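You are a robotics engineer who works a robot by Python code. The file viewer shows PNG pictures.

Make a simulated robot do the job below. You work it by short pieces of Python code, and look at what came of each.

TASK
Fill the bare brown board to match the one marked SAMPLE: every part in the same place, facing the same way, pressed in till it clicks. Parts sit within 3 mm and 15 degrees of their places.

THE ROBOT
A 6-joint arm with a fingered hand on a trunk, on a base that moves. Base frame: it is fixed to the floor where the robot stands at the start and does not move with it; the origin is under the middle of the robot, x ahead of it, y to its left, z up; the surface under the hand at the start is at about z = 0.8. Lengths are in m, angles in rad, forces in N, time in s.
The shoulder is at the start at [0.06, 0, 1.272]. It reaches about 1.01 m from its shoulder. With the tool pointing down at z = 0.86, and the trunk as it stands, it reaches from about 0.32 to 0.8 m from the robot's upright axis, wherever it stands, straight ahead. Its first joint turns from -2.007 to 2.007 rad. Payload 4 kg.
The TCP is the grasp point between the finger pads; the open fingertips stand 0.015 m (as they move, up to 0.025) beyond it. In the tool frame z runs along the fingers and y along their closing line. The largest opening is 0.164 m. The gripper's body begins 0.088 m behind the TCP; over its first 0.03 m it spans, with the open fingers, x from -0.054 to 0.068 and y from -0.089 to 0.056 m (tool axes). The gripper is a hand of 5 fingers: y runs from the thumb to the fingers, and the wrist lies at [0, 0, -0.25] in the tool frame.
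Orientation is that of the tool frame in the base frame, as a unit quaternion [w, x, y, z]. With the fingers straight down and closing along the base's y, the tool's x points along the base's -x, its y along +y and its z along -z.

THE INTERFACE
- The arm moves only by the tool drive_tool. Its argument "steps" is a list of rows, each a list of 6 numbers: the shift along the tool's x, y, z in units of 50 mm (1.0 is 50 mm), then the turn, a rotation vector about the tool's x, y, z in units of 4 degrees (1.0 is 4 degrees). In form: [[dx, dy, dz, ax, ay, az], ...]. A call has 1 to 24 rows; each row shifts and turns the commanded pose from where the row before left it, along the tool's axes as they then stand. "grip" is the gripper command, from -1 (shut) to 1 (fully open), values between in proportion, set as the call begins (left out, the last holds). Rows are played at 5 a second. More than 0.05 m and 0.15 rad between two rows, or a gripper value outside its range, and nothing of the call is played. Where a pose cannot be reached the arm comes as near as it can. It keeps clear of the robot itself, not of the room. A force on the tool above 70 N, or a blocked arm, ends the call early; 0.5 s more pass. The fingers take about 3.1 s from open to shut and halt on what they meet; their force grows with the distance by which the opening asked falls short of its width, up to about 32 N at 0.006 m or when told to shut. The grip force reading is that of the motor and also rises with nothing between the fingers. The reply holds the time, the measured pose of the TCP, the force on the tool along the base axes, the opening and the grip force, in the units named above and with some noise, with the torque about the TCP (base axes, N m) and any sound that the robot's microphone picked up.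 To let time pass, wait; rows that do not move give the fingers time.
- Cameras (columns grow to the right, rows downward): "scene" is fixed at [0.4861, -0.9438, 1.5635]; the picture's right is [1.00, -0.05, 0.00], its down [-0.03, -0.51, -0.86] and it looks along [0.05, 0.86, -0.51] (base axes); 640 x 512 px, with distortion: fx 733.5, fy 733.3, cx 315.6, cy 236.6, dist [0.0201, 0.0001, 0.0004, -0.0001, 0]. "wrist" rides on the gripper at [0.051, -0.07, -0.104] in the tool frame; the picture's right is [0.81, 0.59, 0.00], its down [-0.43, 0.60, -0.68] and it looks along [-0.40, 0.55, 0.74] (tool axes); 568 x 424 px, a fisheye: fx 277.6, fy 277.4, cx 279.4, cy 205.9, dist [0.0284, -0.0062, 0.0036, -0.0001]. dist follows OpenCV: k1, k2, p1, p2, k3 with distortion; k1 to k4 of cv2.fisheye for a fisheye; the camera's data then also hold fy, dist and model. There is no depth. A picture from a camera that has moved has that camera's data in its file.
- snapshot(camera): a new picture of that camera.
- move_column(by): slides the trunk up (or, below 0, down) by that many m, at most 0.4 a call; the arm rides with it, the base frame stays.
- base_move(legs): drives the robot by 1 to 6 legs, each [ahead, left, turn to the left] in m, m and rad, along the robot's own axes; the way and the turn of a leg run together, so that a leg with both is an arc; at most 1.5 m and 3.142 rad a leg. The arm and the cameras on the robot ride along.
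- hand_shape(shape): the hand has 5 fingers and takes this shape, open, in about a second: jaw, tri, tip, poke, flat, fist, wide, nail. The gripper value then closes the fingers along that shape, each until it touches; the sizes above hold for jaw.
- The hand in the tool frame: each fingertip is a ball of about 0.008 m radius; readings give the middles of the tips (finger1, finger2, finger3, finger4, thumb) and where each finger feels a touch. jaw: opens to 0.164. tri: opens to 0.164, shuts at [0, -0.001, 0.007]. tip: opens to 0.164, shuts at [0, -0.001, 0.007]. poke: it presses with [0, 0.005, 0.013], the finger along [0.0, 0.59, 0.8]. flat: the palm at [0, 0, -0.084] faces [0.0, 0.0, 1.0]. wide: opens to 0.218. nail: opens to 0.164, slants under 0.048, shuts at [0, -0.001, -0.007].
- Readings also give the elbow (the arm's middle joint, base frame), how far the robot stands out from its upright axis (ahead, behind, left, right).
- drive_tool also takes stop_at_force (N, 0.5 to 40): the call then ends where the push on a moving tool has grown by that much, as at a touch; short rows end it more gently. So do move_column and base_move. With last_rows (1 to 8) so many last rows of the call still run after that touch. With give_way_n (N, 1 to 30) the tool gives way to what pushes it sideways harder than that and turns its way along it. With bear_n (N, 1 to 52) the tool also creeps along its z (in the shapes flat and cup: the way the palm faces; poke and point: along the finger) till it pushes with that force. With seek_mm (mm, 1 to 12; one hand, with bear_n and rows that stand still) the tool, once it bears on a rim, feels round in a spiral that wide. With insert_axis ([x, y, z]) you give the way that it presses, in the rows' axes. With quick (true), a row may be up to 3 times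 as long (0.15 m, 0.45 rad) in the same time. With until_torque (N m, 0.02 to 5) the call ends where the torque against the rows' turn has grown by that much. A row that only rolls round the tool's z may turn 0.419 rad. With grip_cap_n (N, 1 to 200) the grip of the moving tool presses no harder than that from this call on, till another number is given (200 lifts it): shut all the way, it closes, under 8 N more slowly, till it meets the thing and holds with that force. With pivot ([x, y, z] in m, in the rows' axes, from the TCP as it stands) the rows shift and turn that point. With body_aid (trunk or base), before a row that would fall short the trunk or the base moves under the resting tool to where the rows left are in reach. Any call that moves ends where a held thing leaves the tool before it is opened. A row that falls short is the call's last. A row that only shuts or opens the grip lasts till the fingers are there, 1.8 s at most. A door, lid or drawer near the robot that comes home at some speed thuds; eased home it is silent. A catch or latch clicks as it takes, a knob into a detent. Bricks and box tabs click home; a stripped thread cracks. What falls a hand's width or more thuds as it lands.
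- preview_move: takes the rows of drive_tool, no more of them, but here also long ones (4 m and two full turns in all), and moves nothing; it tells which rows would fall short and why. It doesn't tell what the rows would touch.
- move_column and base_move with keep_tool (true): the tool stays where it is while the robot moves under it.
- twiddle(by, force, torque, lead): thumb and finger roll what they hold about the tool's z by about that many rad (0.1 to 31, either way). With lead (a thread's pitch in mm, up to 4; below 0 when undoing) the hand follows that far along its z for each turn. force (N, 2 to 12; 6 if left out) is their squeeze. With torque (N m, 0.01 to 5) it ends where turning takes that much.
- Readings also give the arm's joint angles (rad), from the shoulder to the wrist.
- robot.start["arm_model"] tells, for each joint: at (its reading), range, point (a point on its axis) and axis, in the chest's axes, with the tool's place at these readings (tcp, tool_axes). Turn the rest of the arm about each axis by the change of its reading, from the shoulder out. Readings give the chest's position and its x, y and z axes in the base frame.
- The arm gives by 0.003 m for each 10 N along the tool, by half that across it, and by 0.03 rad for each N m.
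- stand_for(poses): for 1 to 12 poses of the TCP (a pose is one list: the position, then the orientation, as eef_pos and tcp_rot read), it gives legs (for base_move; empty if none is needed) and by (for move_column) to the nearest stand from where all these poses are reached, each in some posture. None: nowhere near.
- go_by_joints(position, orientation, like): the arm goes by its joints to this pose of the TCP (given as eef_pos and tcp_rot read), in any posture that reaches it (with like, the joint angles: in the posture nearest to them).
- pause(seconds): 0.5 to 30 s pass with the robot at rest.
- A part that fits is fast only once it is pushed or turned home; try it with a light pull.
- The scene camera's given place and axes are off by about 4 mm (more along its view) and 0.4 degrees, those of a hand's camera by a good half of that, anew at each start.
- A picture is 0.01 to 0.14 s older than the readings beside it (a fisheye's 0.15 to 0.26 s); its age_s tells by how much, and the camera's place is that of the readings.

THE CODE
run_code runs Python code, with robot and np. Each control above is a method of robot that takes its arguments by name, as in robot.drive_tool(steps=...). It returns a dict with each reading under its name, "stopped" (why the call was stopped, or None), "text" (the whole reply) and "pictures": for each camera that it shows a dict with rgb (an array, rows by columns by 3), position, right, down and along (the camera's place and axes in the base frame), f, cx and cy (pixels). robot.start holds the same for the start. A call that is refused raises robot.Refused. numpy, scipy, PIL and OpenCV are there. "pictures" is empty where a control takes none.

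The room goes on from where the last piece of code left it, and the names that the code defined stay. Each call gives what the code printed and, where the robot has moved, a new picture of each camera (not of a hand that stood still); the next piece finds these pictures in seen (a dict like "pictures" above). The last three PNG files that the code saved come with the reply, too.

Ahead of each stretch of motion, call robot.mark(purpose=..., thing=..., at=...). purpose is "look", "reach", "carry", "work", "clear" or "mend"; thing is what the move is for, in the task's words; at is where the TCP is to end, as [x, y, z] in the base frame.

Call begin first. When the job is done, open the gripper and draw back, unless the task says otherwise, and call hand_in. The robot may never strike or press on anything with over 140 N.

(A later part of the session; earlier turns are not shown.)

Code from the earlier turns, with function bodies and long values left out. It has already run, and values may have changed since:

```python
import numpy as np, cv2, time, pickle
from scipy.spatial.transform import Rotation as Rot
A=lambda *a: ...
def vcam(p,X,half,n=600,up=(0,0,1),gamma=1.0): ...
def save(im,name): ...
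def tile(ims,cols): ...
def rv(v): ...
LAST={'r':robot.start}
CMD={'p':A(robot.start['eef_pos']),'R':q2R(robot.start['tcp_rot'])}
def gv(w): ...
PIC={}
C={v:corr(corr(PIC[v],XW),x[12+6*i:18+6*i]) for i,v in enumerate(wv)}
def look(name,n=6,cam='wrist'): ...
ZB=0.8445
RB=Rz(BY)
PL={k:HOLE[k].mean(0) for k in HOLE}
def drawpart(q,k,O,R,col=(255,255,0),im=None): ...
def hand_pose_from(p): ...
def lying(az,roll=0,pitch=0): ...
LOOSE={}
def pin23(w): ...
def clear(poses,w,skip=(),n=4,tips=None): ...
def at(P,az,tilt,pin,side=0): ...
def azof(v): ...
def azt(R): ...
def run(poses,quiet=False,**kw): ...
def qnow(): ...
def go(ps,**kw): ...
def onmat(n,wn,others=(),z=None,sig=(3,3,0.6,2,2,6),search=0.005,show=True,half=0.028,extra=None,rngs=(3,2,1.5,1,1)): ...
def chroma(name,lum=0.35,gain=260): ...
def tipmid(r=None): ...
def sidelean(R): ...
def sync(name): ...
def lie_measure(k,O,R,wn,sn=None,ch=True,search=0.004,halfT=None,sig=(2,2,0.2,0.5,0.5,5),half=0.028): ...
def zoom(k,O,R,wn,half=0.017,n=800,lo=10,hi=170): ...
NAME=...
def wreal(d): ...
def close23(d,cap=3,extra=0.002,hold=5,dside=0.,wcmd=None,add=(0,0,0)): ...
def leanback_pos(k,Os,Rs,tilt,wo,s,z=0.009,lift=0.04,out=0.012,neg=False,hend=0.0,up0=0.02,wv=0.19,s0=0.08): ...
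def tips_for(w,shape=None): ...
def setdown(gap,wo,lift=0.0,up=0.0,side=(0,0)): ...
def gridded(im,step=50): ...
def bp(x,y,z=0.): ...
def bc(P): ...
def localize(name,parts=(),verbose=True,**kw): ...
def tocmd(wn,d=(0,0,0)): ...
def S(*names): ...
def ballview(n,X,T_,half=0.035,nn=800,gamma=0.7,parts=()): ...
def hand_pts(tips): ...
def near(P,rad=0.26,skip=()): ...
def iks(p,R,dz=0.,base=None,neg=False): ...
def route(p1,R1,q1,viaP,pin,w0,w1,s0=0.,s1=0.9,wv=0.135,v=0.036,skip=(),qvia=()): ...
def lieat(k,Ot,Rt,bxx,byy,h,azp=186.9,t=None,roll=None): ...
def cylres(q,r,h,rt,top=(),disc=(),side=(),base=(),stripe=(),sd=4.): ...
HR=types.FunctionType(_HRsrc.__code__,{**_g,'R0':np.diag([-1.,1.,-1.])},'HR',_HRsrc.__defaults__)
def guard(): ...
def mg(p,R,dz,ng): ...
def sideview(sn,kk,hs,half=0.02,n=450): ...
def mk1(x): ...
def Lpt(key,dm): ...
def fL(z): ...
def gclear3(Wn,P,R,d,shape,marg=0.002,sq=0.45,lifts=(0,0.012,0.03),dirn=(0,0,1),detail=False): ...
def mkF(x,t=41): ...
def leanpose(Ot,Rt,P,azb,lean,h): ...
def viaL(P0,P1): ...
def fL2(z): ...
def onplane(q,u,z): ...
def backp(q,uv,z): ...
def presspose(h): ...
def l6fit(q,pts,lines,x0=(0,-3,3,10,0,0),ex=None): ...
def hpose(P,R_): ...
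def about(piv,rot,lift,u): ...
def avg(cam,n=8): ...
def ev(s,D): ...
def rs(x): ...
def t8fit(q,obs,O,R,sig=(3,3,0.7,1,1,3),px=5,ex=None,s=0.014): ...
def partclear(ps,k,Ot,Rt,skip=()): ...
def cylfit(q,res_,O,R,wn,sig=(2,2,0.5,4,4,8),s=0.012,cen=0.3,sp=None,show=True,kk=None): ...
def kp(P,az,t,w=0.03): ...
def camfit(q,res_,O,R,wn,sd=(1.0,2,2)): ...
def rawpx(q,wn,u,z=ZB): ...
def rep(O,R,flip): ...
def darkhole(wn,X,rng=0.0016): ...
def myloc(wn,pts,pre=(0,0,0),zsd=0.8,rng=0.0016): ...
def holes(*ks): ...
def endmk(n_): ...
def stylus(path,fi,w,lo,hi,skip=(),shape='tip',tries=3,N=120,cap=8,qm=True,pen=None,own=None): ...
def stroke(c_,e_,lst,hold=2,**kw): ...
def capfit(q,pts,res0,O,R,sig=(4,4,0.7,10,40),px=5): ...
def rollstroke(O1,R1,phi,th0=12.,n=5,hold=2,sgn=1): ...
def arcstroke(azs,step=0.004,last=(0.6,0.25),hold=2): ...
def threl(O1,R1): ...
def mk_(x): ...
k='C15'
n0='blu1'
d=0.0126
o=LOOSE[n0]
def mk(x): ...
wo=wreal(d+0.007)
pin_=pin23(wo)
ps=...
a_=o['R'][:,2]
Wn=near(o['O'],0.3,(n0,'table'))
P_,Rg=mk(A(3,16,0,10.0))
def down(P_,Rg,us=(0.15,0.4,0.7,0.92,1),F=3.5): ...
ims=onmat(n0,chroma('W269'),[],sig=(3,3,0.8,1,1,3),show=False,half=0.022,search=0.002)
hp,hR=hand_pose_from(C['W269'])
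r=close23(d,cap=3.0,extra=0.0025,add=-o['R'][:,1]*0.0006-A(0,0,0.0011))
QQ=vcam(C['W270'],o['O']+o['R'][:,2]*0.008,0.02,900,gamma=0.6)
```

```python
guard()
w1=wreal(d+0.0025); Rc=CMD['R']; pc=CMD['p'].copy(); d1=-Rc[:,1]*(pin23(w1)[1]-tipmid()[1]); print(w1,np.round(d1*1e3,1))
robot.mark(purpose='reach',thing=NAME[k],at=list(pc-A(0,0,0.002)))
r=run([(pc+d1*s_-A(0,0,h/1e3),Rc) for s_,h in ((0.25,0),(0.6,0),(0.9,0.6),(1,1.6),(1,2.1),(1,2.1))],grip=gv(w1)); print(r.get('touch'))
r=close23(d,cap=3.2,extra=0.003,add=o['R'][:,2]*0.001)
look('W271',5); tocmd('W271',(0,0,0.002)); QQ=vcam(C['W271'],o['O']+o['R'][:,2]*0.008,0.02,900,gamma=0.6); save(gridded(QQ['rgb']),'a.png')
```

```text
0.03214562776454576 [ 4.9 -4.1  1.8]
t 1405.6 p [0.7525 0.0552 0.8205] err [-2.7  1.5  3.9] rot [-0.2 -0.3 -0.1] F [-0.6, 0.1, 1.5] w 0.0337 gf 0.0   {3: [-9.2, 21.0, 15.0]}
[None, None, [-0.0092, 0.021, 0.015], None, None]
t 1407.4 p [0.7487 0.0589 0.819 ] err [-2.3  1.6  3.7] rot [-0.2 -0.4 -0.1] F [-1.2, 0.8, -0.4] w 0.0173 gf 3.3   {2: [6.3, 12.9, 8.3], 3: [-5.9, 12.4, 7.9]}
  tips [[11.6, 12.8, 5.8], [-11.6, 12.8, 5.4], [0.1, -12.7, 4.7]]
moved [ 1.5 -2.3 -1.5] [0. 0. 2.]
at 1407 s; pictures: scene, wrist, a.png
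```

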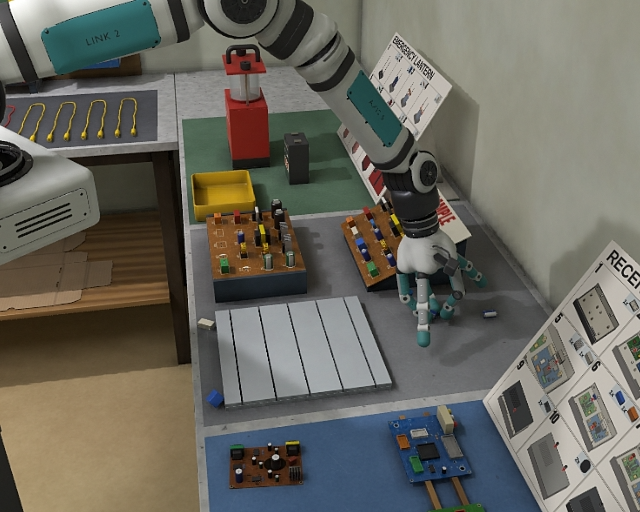

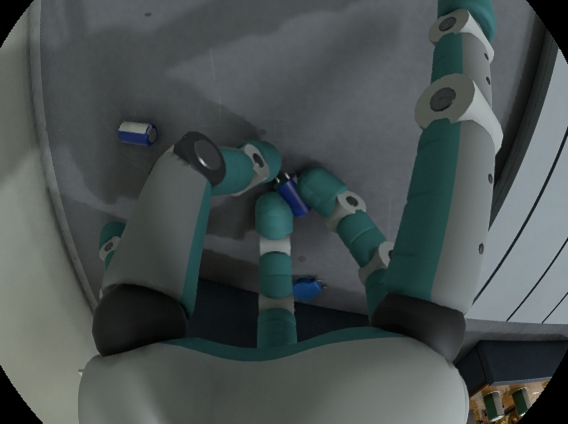

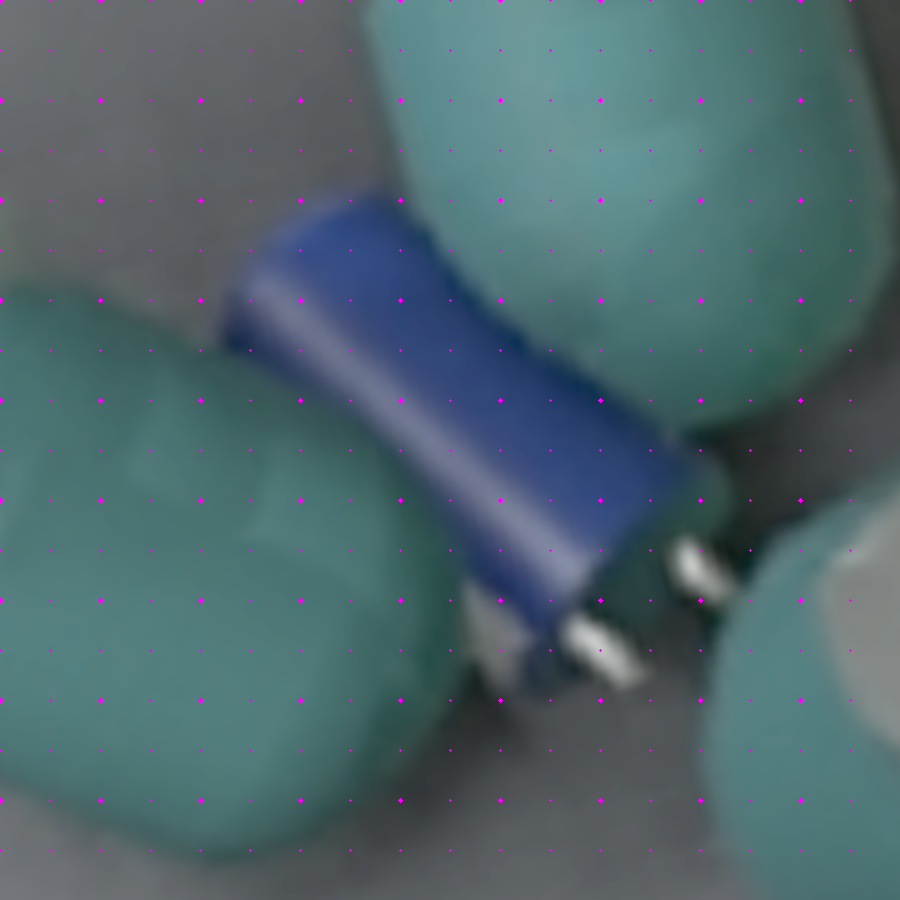

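```python
guard()
pts=[((0,2.8,-4),(635,680)),((0,-2.8,-4),(733,595)),((0,2.8,0),(570,625)),((0,-2.8,0),(675,548))]
res0=cylres(QQ,6.3,21.3,4.4,base=[(530,690),(600,570),(705,462),(735,510)],top=[(222,335),(270,228),(365,190)])
O,R=capfit(QQ,pts,res0,o['O'],o['R'],sig=(3,3,1.5,8,15)); hp,hR=hand_pose_from(C['W271']); Ot,Rt=hR.T@(O-hp),hR.T@R
print('tips in part',np.round((hp+A(r['fingertips'])[[1,2]]@hR.T-O)@R*1e3,1).tolist())
p1,R1,Os,Rs=lieat(k,Ot,Rt,-78.5,-18,0.010); q1,m_=iks(p1,R1,neg=False); print(np.round(azt(R1),1),'side %.1f'%sidelean(R1),np.round(RB.T@Rs[:,1],2),np.round(q1,2),m_)
pin_=tipmid(); b0_=bc(CMD['p']+CMD['R']@pin_); print(np.round(b0_,1),np.round(bc(p1+R1@pin_),1))
ps=route(p1,R1,q1,[(0.1,bp(b0_[0]-3,b0_[1]-8,40)),(0.33,bp(170,-255,100)),(0.68,bp(-45,-125,118)),(0.9,bp(-90,-24,86))],pin_,0.022,0.022,s0=0.14,s1=0.85,skip=(n0,))
print(partclear(ps,k,Ot,Rt,skip=(n0,)))
```

```text
moved [ 2.3 -0.4 -0.9  2.4 -4.4] res [ 2.1  1.   0.9  1.6  2.3 -0.4 -0.4 -1.1  2.  -3.3  2.5 -0.5  3.2 -3.2 -2.3]
centre [ 263.8 -229.3    4.9] az 136.9 stripe elev -2.2 (from the left of the top direction)
tips in part [[-4.6, 12.3, 7.8], [-4.2, -10.8, 9.4]]
[-169.6   16.2] side 1.1 [-0.   -1.   -0.02] [-0.22  0.77  0.    2.2  -1.62  0.22 -0.72] 0.36211099858349627
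[ 264.1 -231.2    7.4] [-87.1 -18.8  66.2]
17 rows every row is in reach [(9.0, 'table', 'f2.n', 0), (9.5, 'board', 'f3.n', 16), (11.7, 'bC11', 'f4.0', 16), (13.3, 'bC13', 'th.0', 16)]
[(10.0, 'board', 16), (32.0, 'bL14', 16), (33.0, 'bC13', 16), (34.5, 'bJ20', 14), (54.6, 'bC10', 12)]
at 1407 s; pictures: scene, wrist
```

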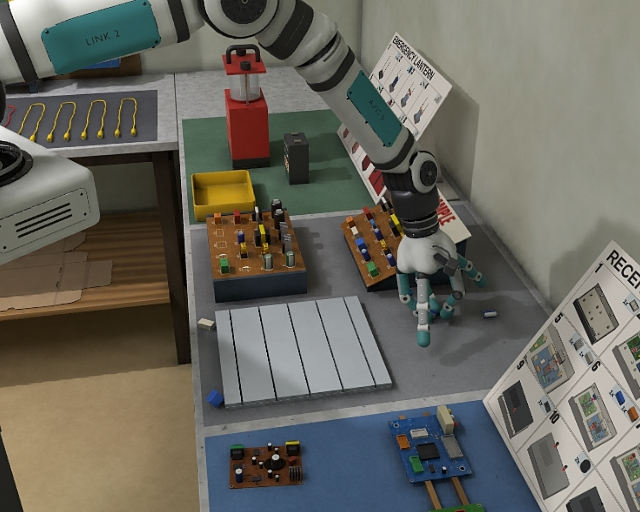

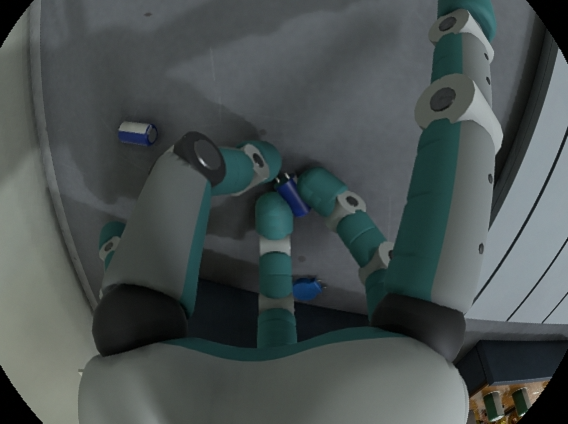

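```python
guard()
robot.mark(purpose='carry',thing=NAME[k],at=list(p1))
r=go(ps+[ps[-1]]*2,grip_cap_n=3.5)
look('W272',6); look('S132',5,'scene'); hp,hR=hand_pose_from(C['W272']); localize('W272',[(k,hp+hR@Ot,hR@Rt)]); hp,hR=hand_pose_from(C['W272']); O,R=hp+hR@Ot,hR@Rt
print('hand-cmd',np.round((hp-CMD['p'])*1e3,1),'base',np.round(bc(O),1))
q,im=zoom(k,O,R,'W272',half=0.02,n=800,lo=8,hi=170); QQ=q; q2,im2=zoom(k,O,R,'S132',half=0.03,n=800,lo=8,hi=200)
save(tile([gridded(im),im2],2),'a.png')
```

```text
t 1412.0 p [0.3764 0.2354 0.876 ] err [-2.6  0.5  1.9] rot [-0.3 -0.2  0. ] F [-0.03, -0.01, 0.0] w 0.0155 gf 3.4   {2: [6.2, 11.9, 8.3], 3: [-5.4, 12.3, 8.2]}
  q [-0.222, 0.756, 0.0, 2.213, -1.62, 0.222, -0.717]
localize n 3 ['C15', 'C19', 'F17'] shift mm [-0.02 -0.37 -1.21] rot mrad [-0.7 -0.9 -1.6] px med 0.01 max 0.02 
hand-cmd [-1.   3.4  1.1] base [-79.1 -14.5  62.9]
at 1412 s; pictures: scene, wrist, a.png
```

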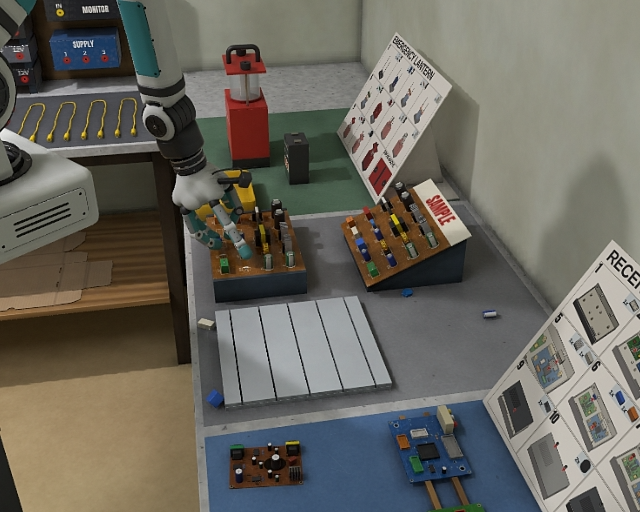

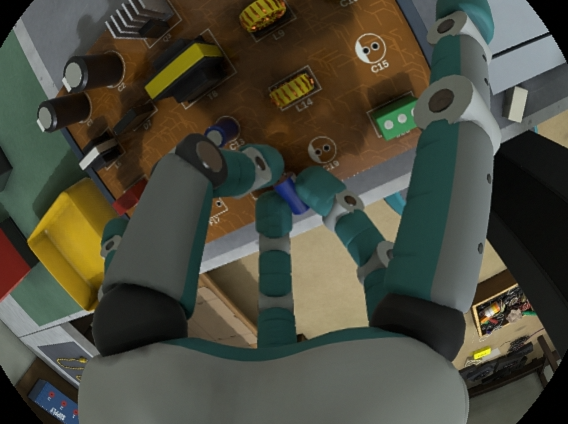

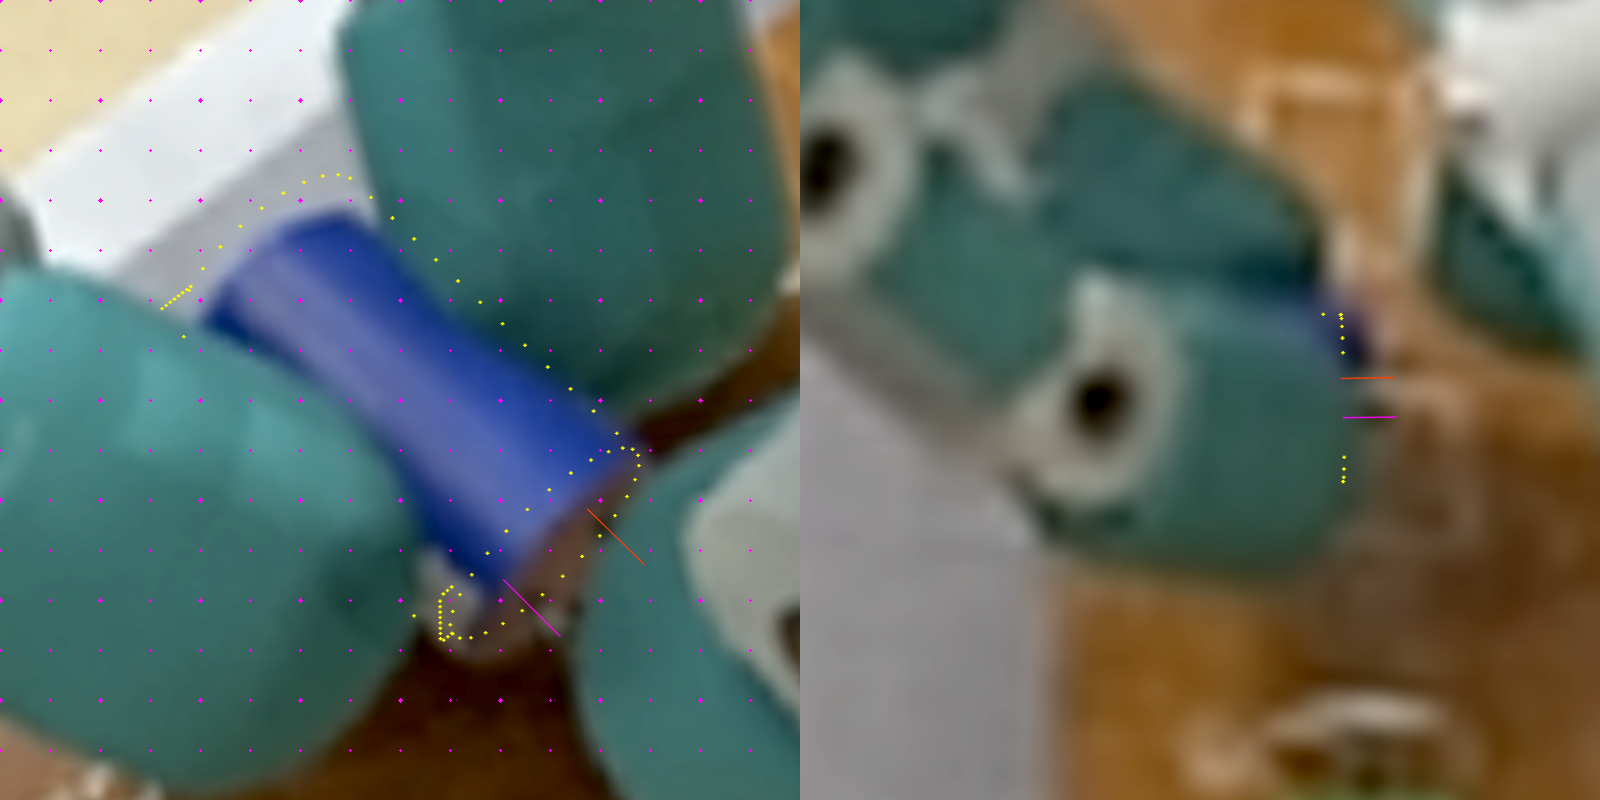

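```python
guard()
wo=wreal(d+0.006); robot.mark(purpose='carry',thing=NAME[k],at=list(CMD['p']-A(0,0,0.0105)))
r=setdown(0.0105,wo,lift=0.001,side=(-1.5,-2.5))
Rl_=lying(azof(R[:,2]),180) if np.dot(lying(azof(R[:,2]),180)[:,1],R[:,1])>0 else lying(azof(R[:,2]),0)
Os,Rs=lie_measure(k,O+RB@A(0.0,-0.0025,0),Rl_,'W273',None,half=0.022); look('S133',6,'scene')
```

```text
t 1413.3 p [0.3766 0.2338 0.8658] err [-1.2  1.6  2. ] rot [-0.3 -0.2  0. ] F [-0.2, 0.6, -0.4] w 0.0155 gf 3.1   {2: [6.7, 12.0, 7.7], 3: [-6.4, 11.8, 7.7]}
t 1414.6 p [0.3851 0.2346 0.8697] err [-2.5  0.5  1.9] rot [-0.3 -0.2  0. ] F [0.6, -0.5, -0.4] w 0.039 gf 0.1   
  tips [[15.4, 22.7, 5.8], [-15.6, 21.4, 7.5], [0.6, -26.0, 6.0]]
localize n 5 ['C15', 'C19', 'F17', 'K18'] shift mm [ 0.87 -0.34 -0.63] rot mrad [-0.1 -1.8 -4.6] px med 0.03 max 0.07 
hand-cmd [-1.4  2.7  1.3]
st centre [0.3653 0.2329 0.8508] moved [-0.5 -1.3 -0. ] az -176.0 pitch 0.0 roll 0.0 score 0.64
  in board frame [-79.7 -18.8   6.3] tips [-88.3 -18.3  11.9]
at 1415 s; pictures: scene, wrist, a.png
```

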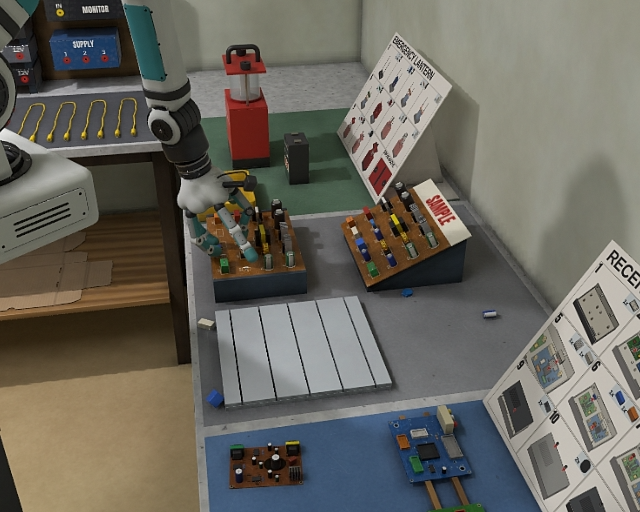

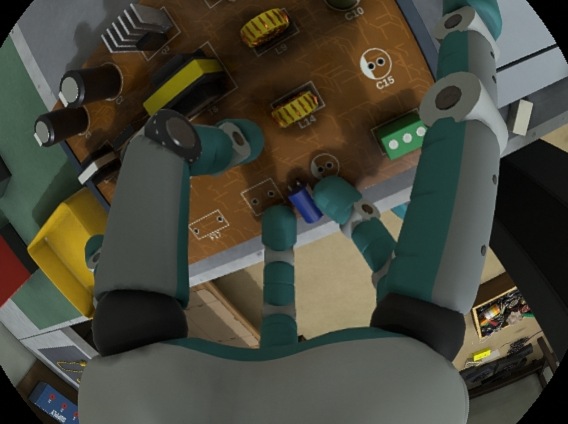

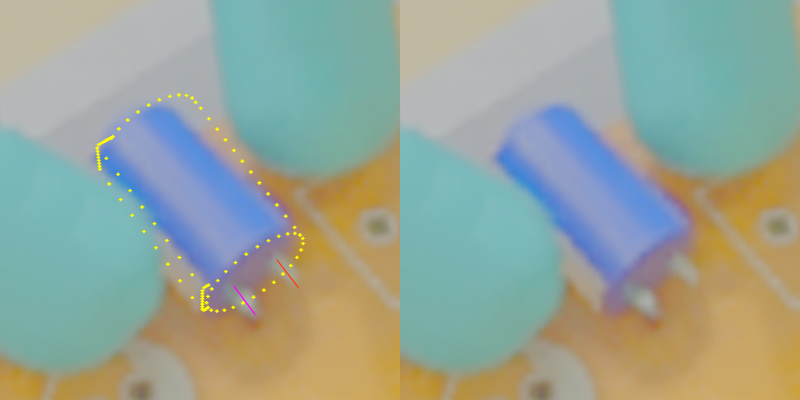

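```python
guard()
QQ=vcam(C['W273'],Os+Rs[:,2]*0.009,0.018,900,gamma=0.6); save(gridded(QQ['rgb']),'a.png'); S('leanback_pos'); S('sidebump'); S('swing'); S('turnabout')
```

```text
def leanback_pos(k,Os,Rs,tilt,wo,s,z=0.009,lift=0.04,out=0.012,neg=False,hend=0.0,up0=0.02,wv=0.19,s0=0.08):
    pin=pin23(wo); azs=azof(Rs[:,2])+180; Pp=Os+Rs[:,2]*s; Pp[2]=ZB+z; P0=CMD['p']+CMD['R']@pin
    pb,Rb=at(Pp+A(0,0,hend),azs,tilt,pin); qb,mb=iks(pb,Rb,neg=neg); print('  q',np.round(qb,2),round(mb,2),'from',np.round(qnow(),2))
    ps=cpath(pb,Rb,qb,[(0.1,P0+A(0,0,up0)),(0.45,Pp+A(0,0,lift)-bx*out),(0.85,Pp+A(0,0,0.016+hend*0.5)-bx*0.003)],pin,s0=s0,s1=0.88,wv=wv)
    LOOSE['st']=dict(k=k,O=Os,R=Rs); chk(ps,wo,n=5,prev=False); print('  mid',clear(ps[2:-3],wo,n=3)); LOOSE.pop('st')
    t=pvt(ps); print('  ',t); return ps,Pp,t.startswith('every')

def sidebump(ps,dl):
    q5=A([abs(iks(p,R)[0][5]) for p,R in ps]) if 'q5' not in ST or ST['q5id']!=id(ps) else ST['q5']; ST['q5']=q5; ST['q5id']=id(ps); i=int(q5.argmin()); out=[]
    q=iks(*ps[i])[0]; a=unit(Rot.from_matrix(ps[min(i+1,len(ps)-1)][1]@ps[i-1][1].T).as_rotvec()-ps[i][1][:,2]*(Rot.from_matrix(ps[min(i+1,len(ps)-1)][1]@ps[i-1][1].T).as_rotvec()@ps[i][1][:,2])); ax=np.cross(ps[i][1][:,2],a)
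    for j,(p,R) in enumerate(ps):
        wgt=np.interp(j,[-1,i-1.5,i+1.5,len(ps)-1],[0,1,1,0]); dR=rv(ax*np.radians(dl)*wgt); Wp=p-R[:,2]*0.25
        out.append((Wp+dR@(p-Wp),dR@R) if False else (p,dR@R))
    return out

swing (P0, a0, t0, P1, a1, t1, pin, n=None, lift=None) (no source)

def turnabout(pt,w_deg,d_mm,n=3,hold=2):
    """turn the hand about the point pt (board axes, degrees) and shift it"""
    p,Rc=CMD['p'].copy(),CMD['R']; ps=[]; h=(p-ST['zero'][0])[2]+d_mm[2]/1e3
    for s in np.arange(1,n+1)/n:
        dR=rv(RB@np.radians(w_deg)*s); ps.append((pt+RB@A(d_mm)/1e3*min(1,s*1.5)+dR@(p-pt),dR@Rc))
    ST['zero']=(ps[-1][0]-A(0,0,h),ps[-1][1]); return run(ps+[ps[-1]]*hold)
at 1415 s; pictures: a.png
```

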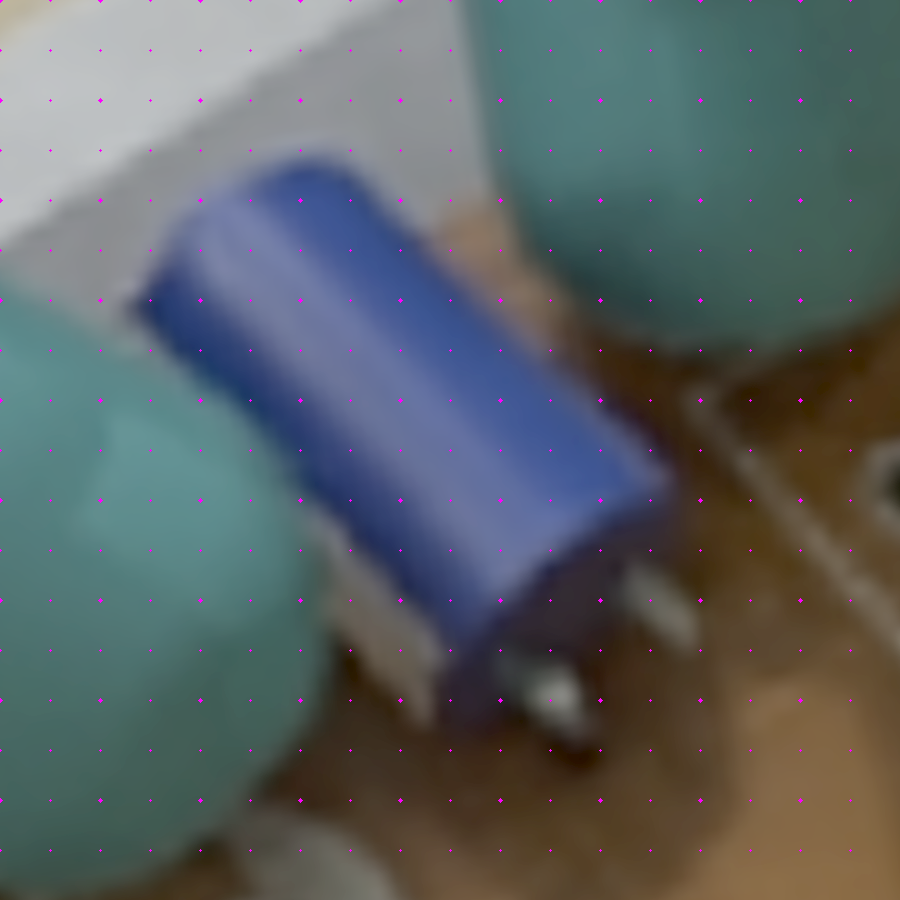

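```python
guard()
pts=[((0,2.8,-4),(585,735)),((0,-2.8,-4),(692,642)),((0,2.8,0),(512,665)),((0,-2.8,0),(632,572))]
res0=cylres(QQ,6.3,21.3,4.4,base=[(455,735),(540,570),(640,495),(683,505)],top=[(135,300),(190,205),(310,155)],side=[(375,190),(480,303),(590,400)])
Os,Rs=capfit(QQ,pts,res0,Os,Rs,sig=(3,3,0.3,8,15)); LOOSE[n0].update(O=Os,R=Rs); save(drawpart(QQ,k,Os,Rs),'a.png')
wo=wreal(d+0.0055); pin_=pin23(wo)
for t_ in (-54,-56,-58):
    Pp=Os+Rs[:,2]*0.0178; Pp[2]=ZB+0.0083; pb,Rb=at(Pp,azof(Rs[:,2])+180,t_,pin_); print(t_,clear([(pb,Rb)],wo,skip=(n0,),n=3),mg(pb,Rb,0,False),mg(pb,Rb,0,True))
for t_ in (30,34):
    R_=HR(186.9,t_,0); p_=PL[k]+A(0,0,0.0165)-R_@pin23(0.03); print(mg(p_,R_,0,False),np.round(iks(p_,R_)[0],2))
ps,Pp,ok=leanback_pos(k,Os,Rs,-56,wo,0.0178,z=0.0083,lift=0.055,out=0.012,neg=False,hend=0.012,up0=0.028,wv=0.19,s0=0.12)
```

```text
moved [-0.3 -1.4  0.1  6.2 -6.3] res [-0.3 -0.5 -0.2 -0.3  0.7 -0.8 -1.9 -0.3  1.7 -2.5  1.  -1.4 -0.5 -2.   0.6  0.5 -0.9  1.5]
centre [-90.3 -19.8  51.9] az -169.8 stripe elev -6.3 (from the left of the top direction)
-54 [(0.3, 'board', 'f2.0', 0), (3.9, 'table', 'th.1', 0), (25.4, 'bJ20', 'f3.1', 0)] 0.11(q6) 0.35(q3)
-56 [(0.3, 'board', 'f2.0', 0), (2.2, 'table', 'th.1', 0), (25.6, 'bJ20', 'f3.1', 0)] 0.12(q6) 0.35(q5)
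-58 [(0.3, 'board', 'f2.0', 0), (0.6, 'table', 'th.1', 0), (25.9, 'bJ20', 'f3.1', 0)] 0.12(q6) 0.32(q5)
0.24(q3) [-0.09  0.8   0.    2.33 -2.38  0.51 -0.02]
0.22(q3) [-0.12  0.83  0.    2.34 -2.39  0.61  0.04]
  q [-0.67  1.13  0.    2.23 -1.99  1.06 -2.9 ] 0.11 from [-0.2   0.79  0.    2.18 -1.64  0.21 -0.72]
20 rows, max 20 mm 0.19 rad clear [(2.8, 'blu1', 'f2.0', 0), (2.8, 'st', 'f2.0', 0), (6.8, 'board', 'f3.n', 0), (7.7, 'bC13', 'th.0', 0), (12.1, 'bL14', 'th.0', 0)]
  mid [(15.3, 'blu1', 'f3.0', 14), (15.3, 'st', 'f3.0', 14), (20.6, 'table', 'f4.0', 14)]
   every row is in reach
at 1415 s; pictures: scene, wrist, a.png
```

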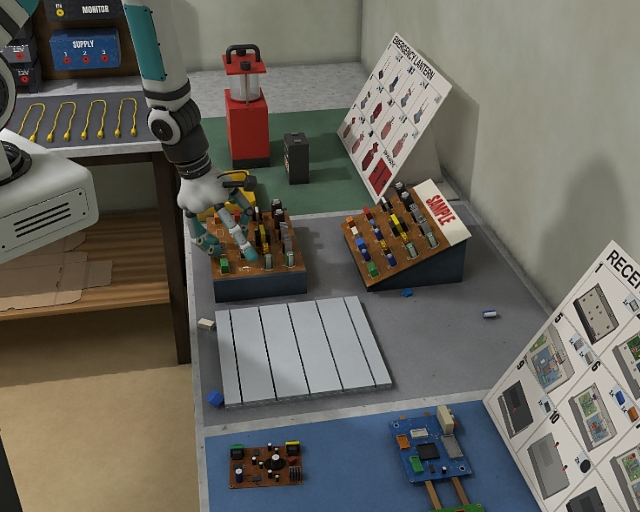

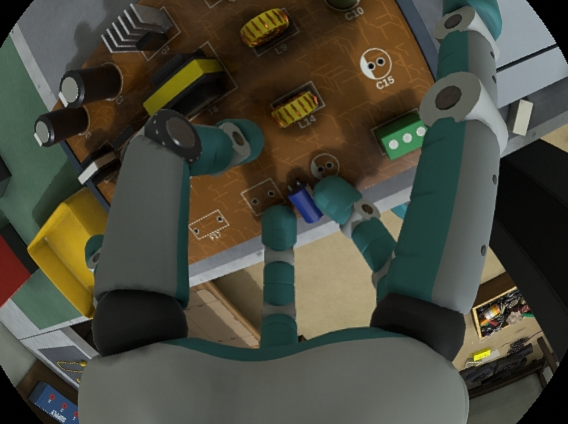

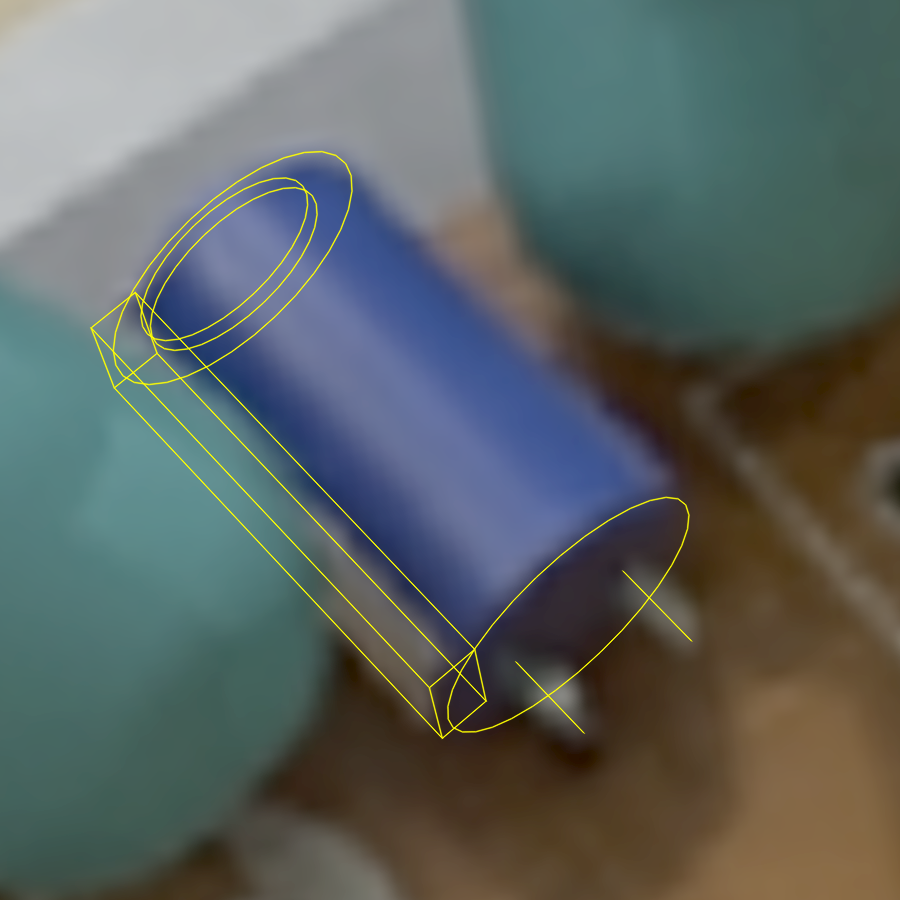

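```python
guard()
robot.mark(purpose='reach',thing=NAME[k],at=list(ps[-1][0]-A(0,0,0.012))); r=go(ps+[ps[-1]]*2); wo=r['width']
look('W274',10); hp,hR=hand_pose_from(C['W274']); print('reading-cmd',np.round(RB.T@(hp-CMD['p'])*1e3,1)); tocmd('W274'); look('S134',8,'scene')
q,im=zoom(k,Os,Rs,'W274',half=0.022,n=800,lo=8,hi=170); QQ=q; hp,hR=hand_pose_from(C['W274']); T_=hp+A(r['fingertips'])@hR.T
save(tile([gridded(im),ballview('S134',Os+Rs[:,2]*0.015,T_[[1,2,4]],half=0.035,parts=[(k,Os,Rs)])],2),'a.png')
```

```text
t 1419.1 p [0.3405 0.2245 0.8504] err [-0.1 -2.5 -0.5] rot [-0.1 -0.2  0.3] F [0.67, 0.37, 0.1] w 0.0392 gf 0.2   
  q [-0.672, 1.133, 0.0, 2.243, -2.0, 1.061, -2.887]
reading-cmd [-1.8 -2.  -1.2]
moved [1.5 2.2 1.2] [0. 0. 0.]
at 1419 s; pictures: scene, wrist, a.png
```

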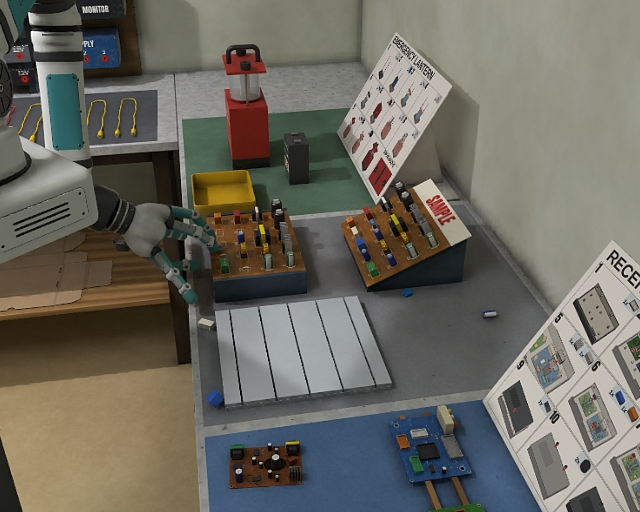

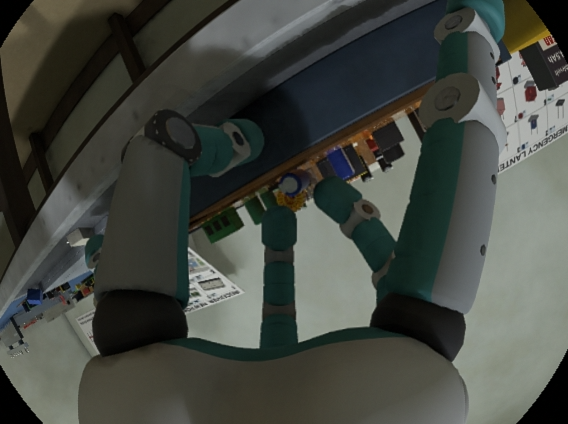

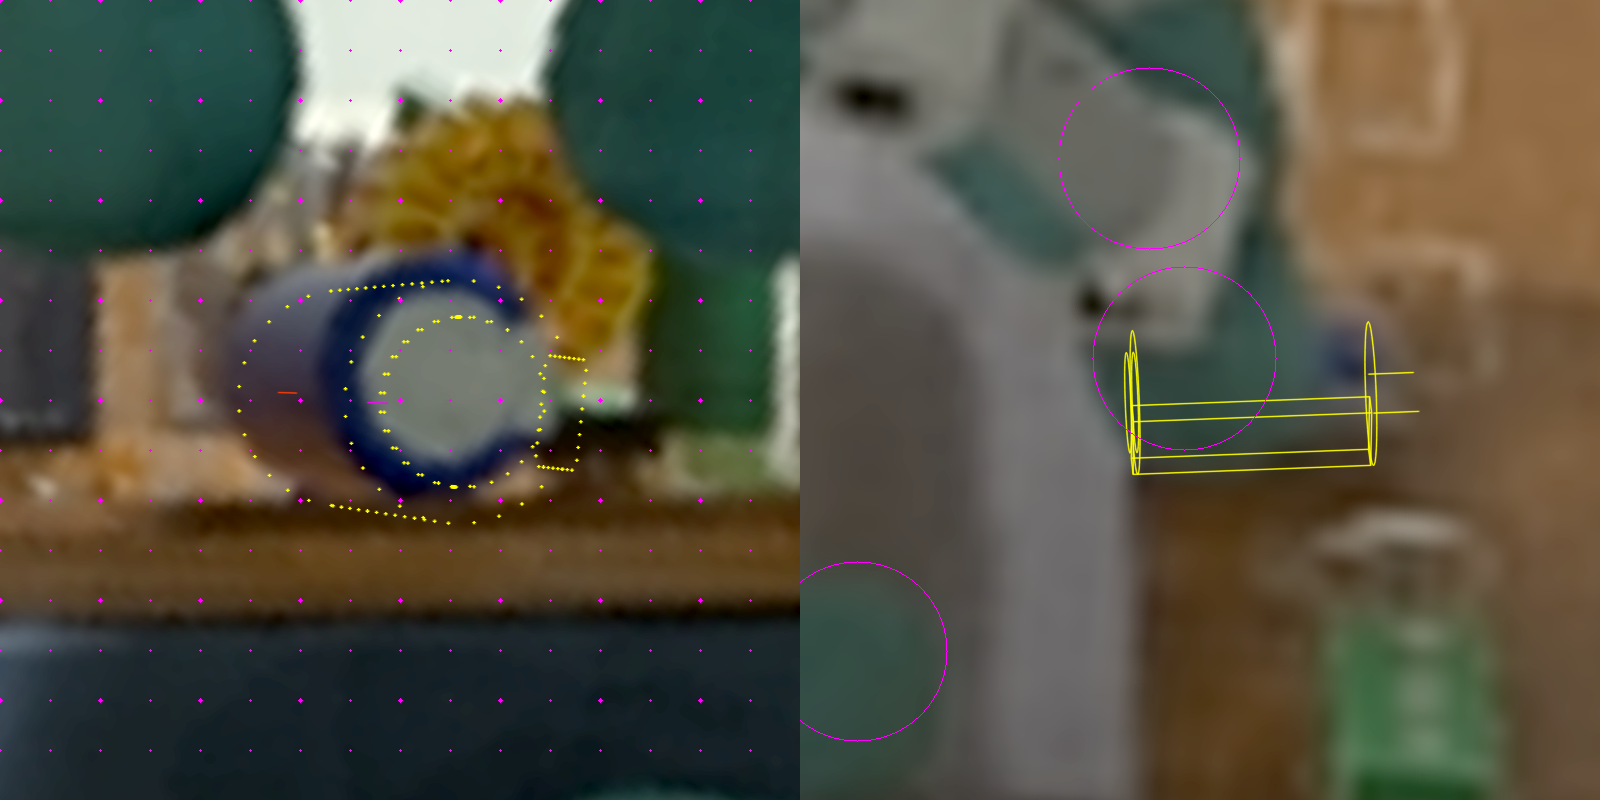

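```python
guard(); look('W275',8); tocmd('W275')
print(k,np.round(bc(Os),1),np.round(Rs,2))
QQ,im=zoom(k,Os,Rs,'W275',half=0.02,n=900,lo=5,hi=200)
save(np.concatenate([gridded(QQ['rgb']),im],1),'a.png')
save(cv2.resize(PIC['W275']['rgb'],None,fx=2,fy=2,interpolation=cv2.INTER_CUBIC),'b.png')
print(np.round(bc(CMD['p']+CMD['R']@tipmid()),1), azt(CMD['R']), np.round(qnow(),2))
```

```text
moved [1.5 2.2 1.2] [0. 0. 0.]
C15 [-80.  -19.2  51.9] [[-0.02  0.18 -0.98]
 [ 0.11 -0.98 -0.18]
 [-0.99 -0.11  0.  ]]
[-97.8 -20.3  66.4] (10.162928520243518, -56.0) [-0.67  1.13  0.    2.24 -2.    1.06 -2.89]
at 1419 s; pictures: a.png, b.png
```

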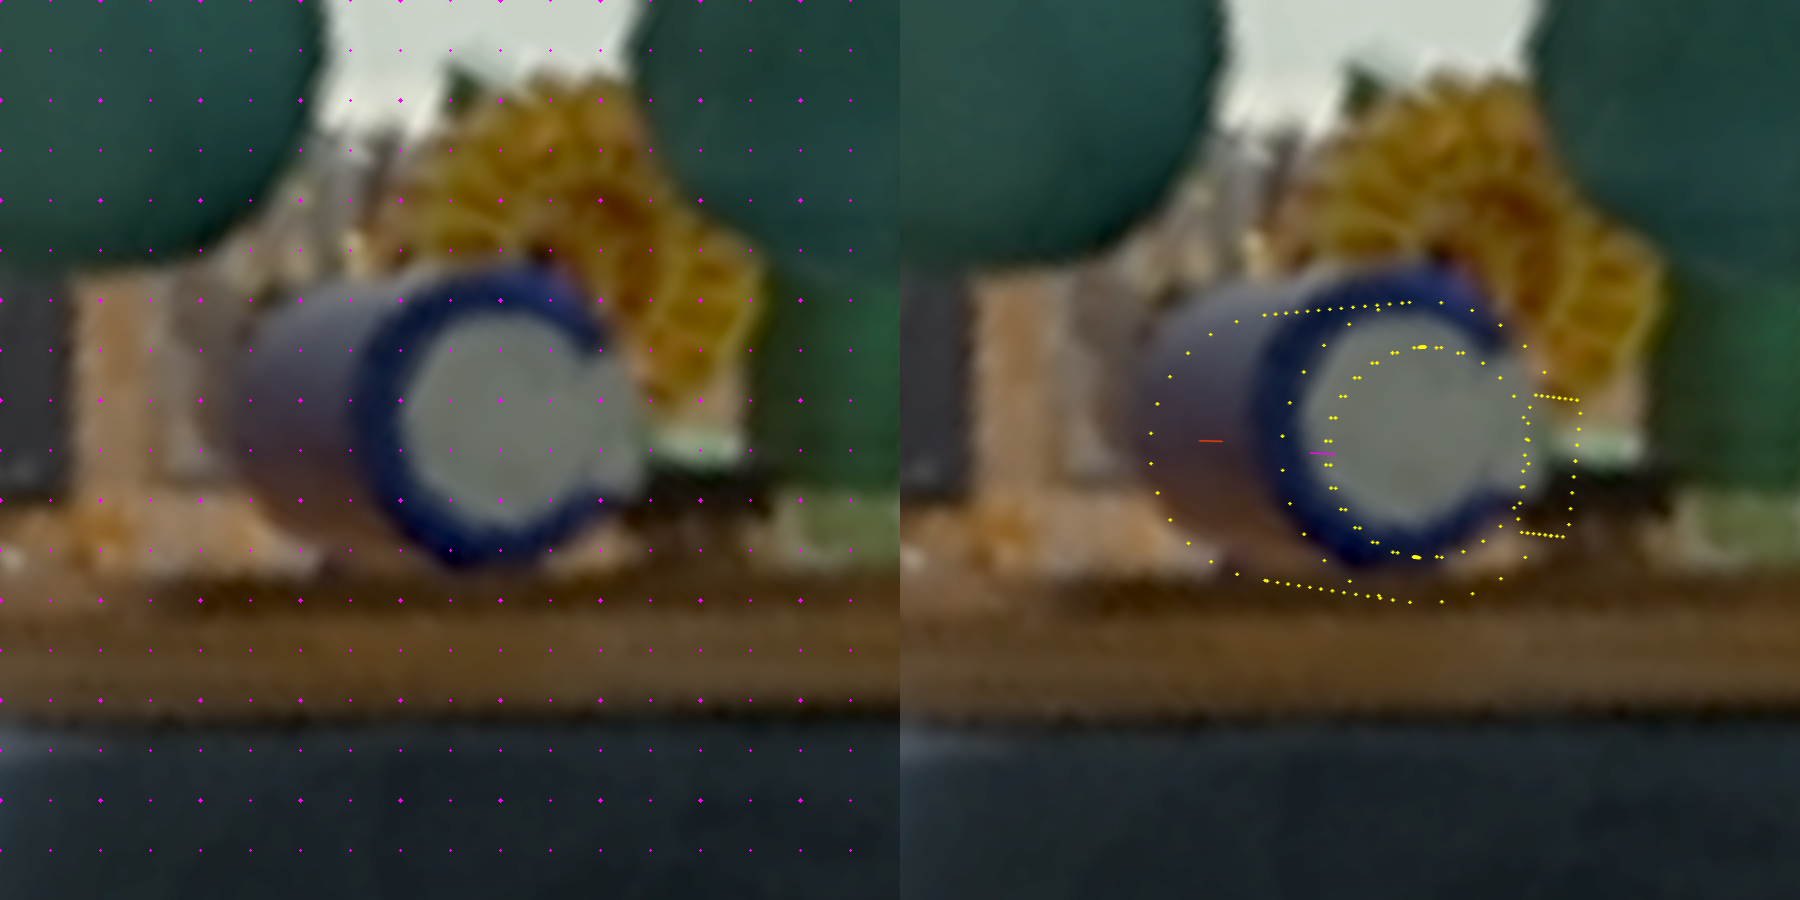

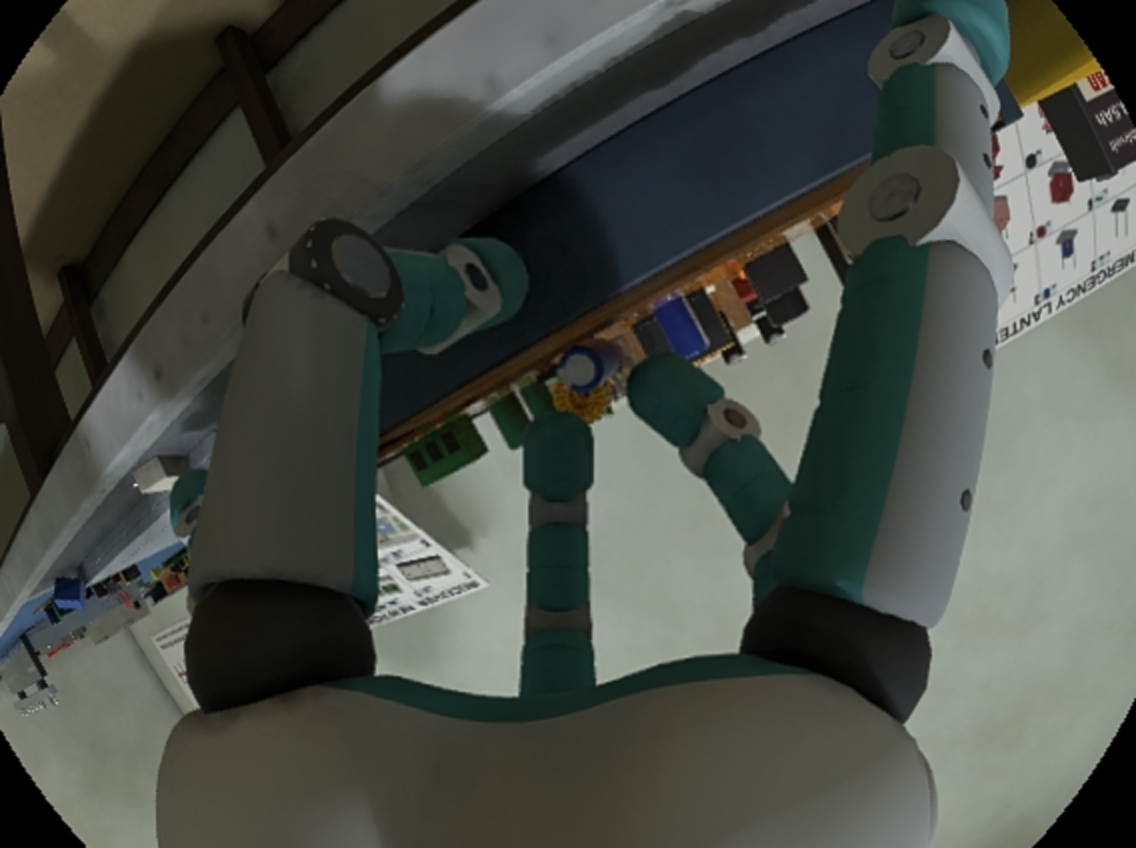

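```python
res_=cylres(QQ,6.3,21.3,4.4,top=[(350,415),(385,320),(390,510),(470,570),(545,556)],disc=[(400,420),(500,313),(505,528),(430,350),(430,490)],base=[(232,415),(265,330)])
hp,hR=camfit(QQ,res_,Os,Rs,'W275',sd=(0.7,2,2))
QQ2,im=zoom(k,Os,Rs,'W275',half=0.02,n=900,lo=5,hi=200)
save(im,'a.png')
print('tips rel cap',np.round((hp+A(LAST['r']['fingertips'])[[1,2,4]]@hR.T-Os)@Rs*1e3,1).tolist())
print('tipmid board',np.round(bc(hp+hR@tipmid()),1))
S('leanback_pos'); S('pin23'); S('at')
```

```text
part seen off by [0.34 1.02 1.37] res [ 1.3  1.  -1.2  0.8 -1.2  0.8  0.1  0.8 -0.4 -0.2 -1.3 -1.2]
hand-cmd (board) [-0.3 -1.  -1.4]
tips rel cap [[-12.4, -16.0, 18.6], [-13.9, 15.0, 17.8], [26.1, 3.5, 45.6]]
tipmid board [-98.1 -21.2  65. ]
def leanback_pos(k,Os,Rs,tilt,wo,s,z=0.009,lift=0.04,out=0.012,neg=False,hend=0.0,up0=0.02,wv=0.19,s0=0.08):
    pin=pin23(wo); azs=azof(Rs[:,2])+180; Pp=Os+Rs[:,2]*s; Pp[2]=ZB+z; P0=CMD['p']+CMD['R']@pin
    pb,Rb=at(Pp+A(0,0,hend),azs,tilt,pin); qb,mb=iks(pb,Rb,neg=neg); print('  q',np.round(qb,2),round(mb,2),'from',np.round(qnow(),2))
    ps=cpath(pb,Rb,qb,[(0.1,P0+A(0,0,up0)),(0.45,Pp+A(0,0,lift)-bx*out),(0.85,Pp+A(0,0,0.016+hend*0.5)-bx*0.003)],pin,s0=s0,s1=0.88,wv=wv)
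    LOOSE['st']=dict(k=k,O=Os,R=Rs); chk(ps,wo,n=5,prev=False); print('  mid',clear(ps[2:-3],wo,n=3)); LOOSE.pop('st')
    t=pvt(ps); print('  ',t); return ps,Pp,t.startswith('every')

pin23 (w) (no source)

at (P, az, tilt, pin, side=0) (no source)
at 1419 s; pictures: a.png
```

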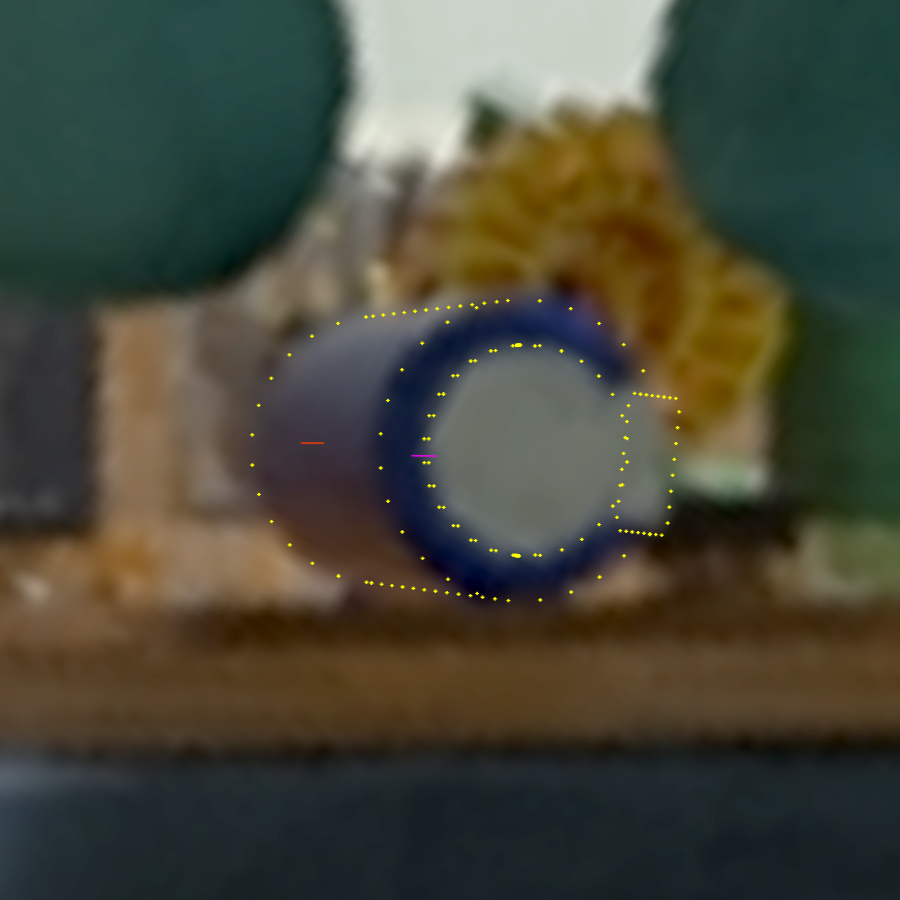

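```python
sync('W275')
Pp=Os+Rs[:,2]*0.0178; Pp[2]=ZB+0.0084
robot.mark(purpose='reach',thing=NAME[k],at=list(Pp-CMD['R']@tipmid()))
r=down(Pp,CMD['R'],us=(0.25,0.55,0.85,1),F=4)
look('W276',6); tocmd('W276')
QQ,im=zoom(k,Os,Rs,'W276',half=0.024,n=900,lo=5,hi=200)
save(np.concatenate([gridded(QQ['rgb']),im],1),'a.png')
print(np.round(bc(CMD['p']+CMD['R']@tipmid()),1))
```

```text
t 1420.5 p [0.3396 0.2255 0.8411] err [-0.9 -1.6  2.8] rot [-0.3  0.   0.2] F [-0.13, -0.21, -0.06] w 0.0392 gf 0.0   
None None
moved [ 0.9  1.5 -2.2] [0. 0. 0.]
[-97.8 -20.2  53.9]
at 1421 s; pictures: scene, wrist, a.png
```

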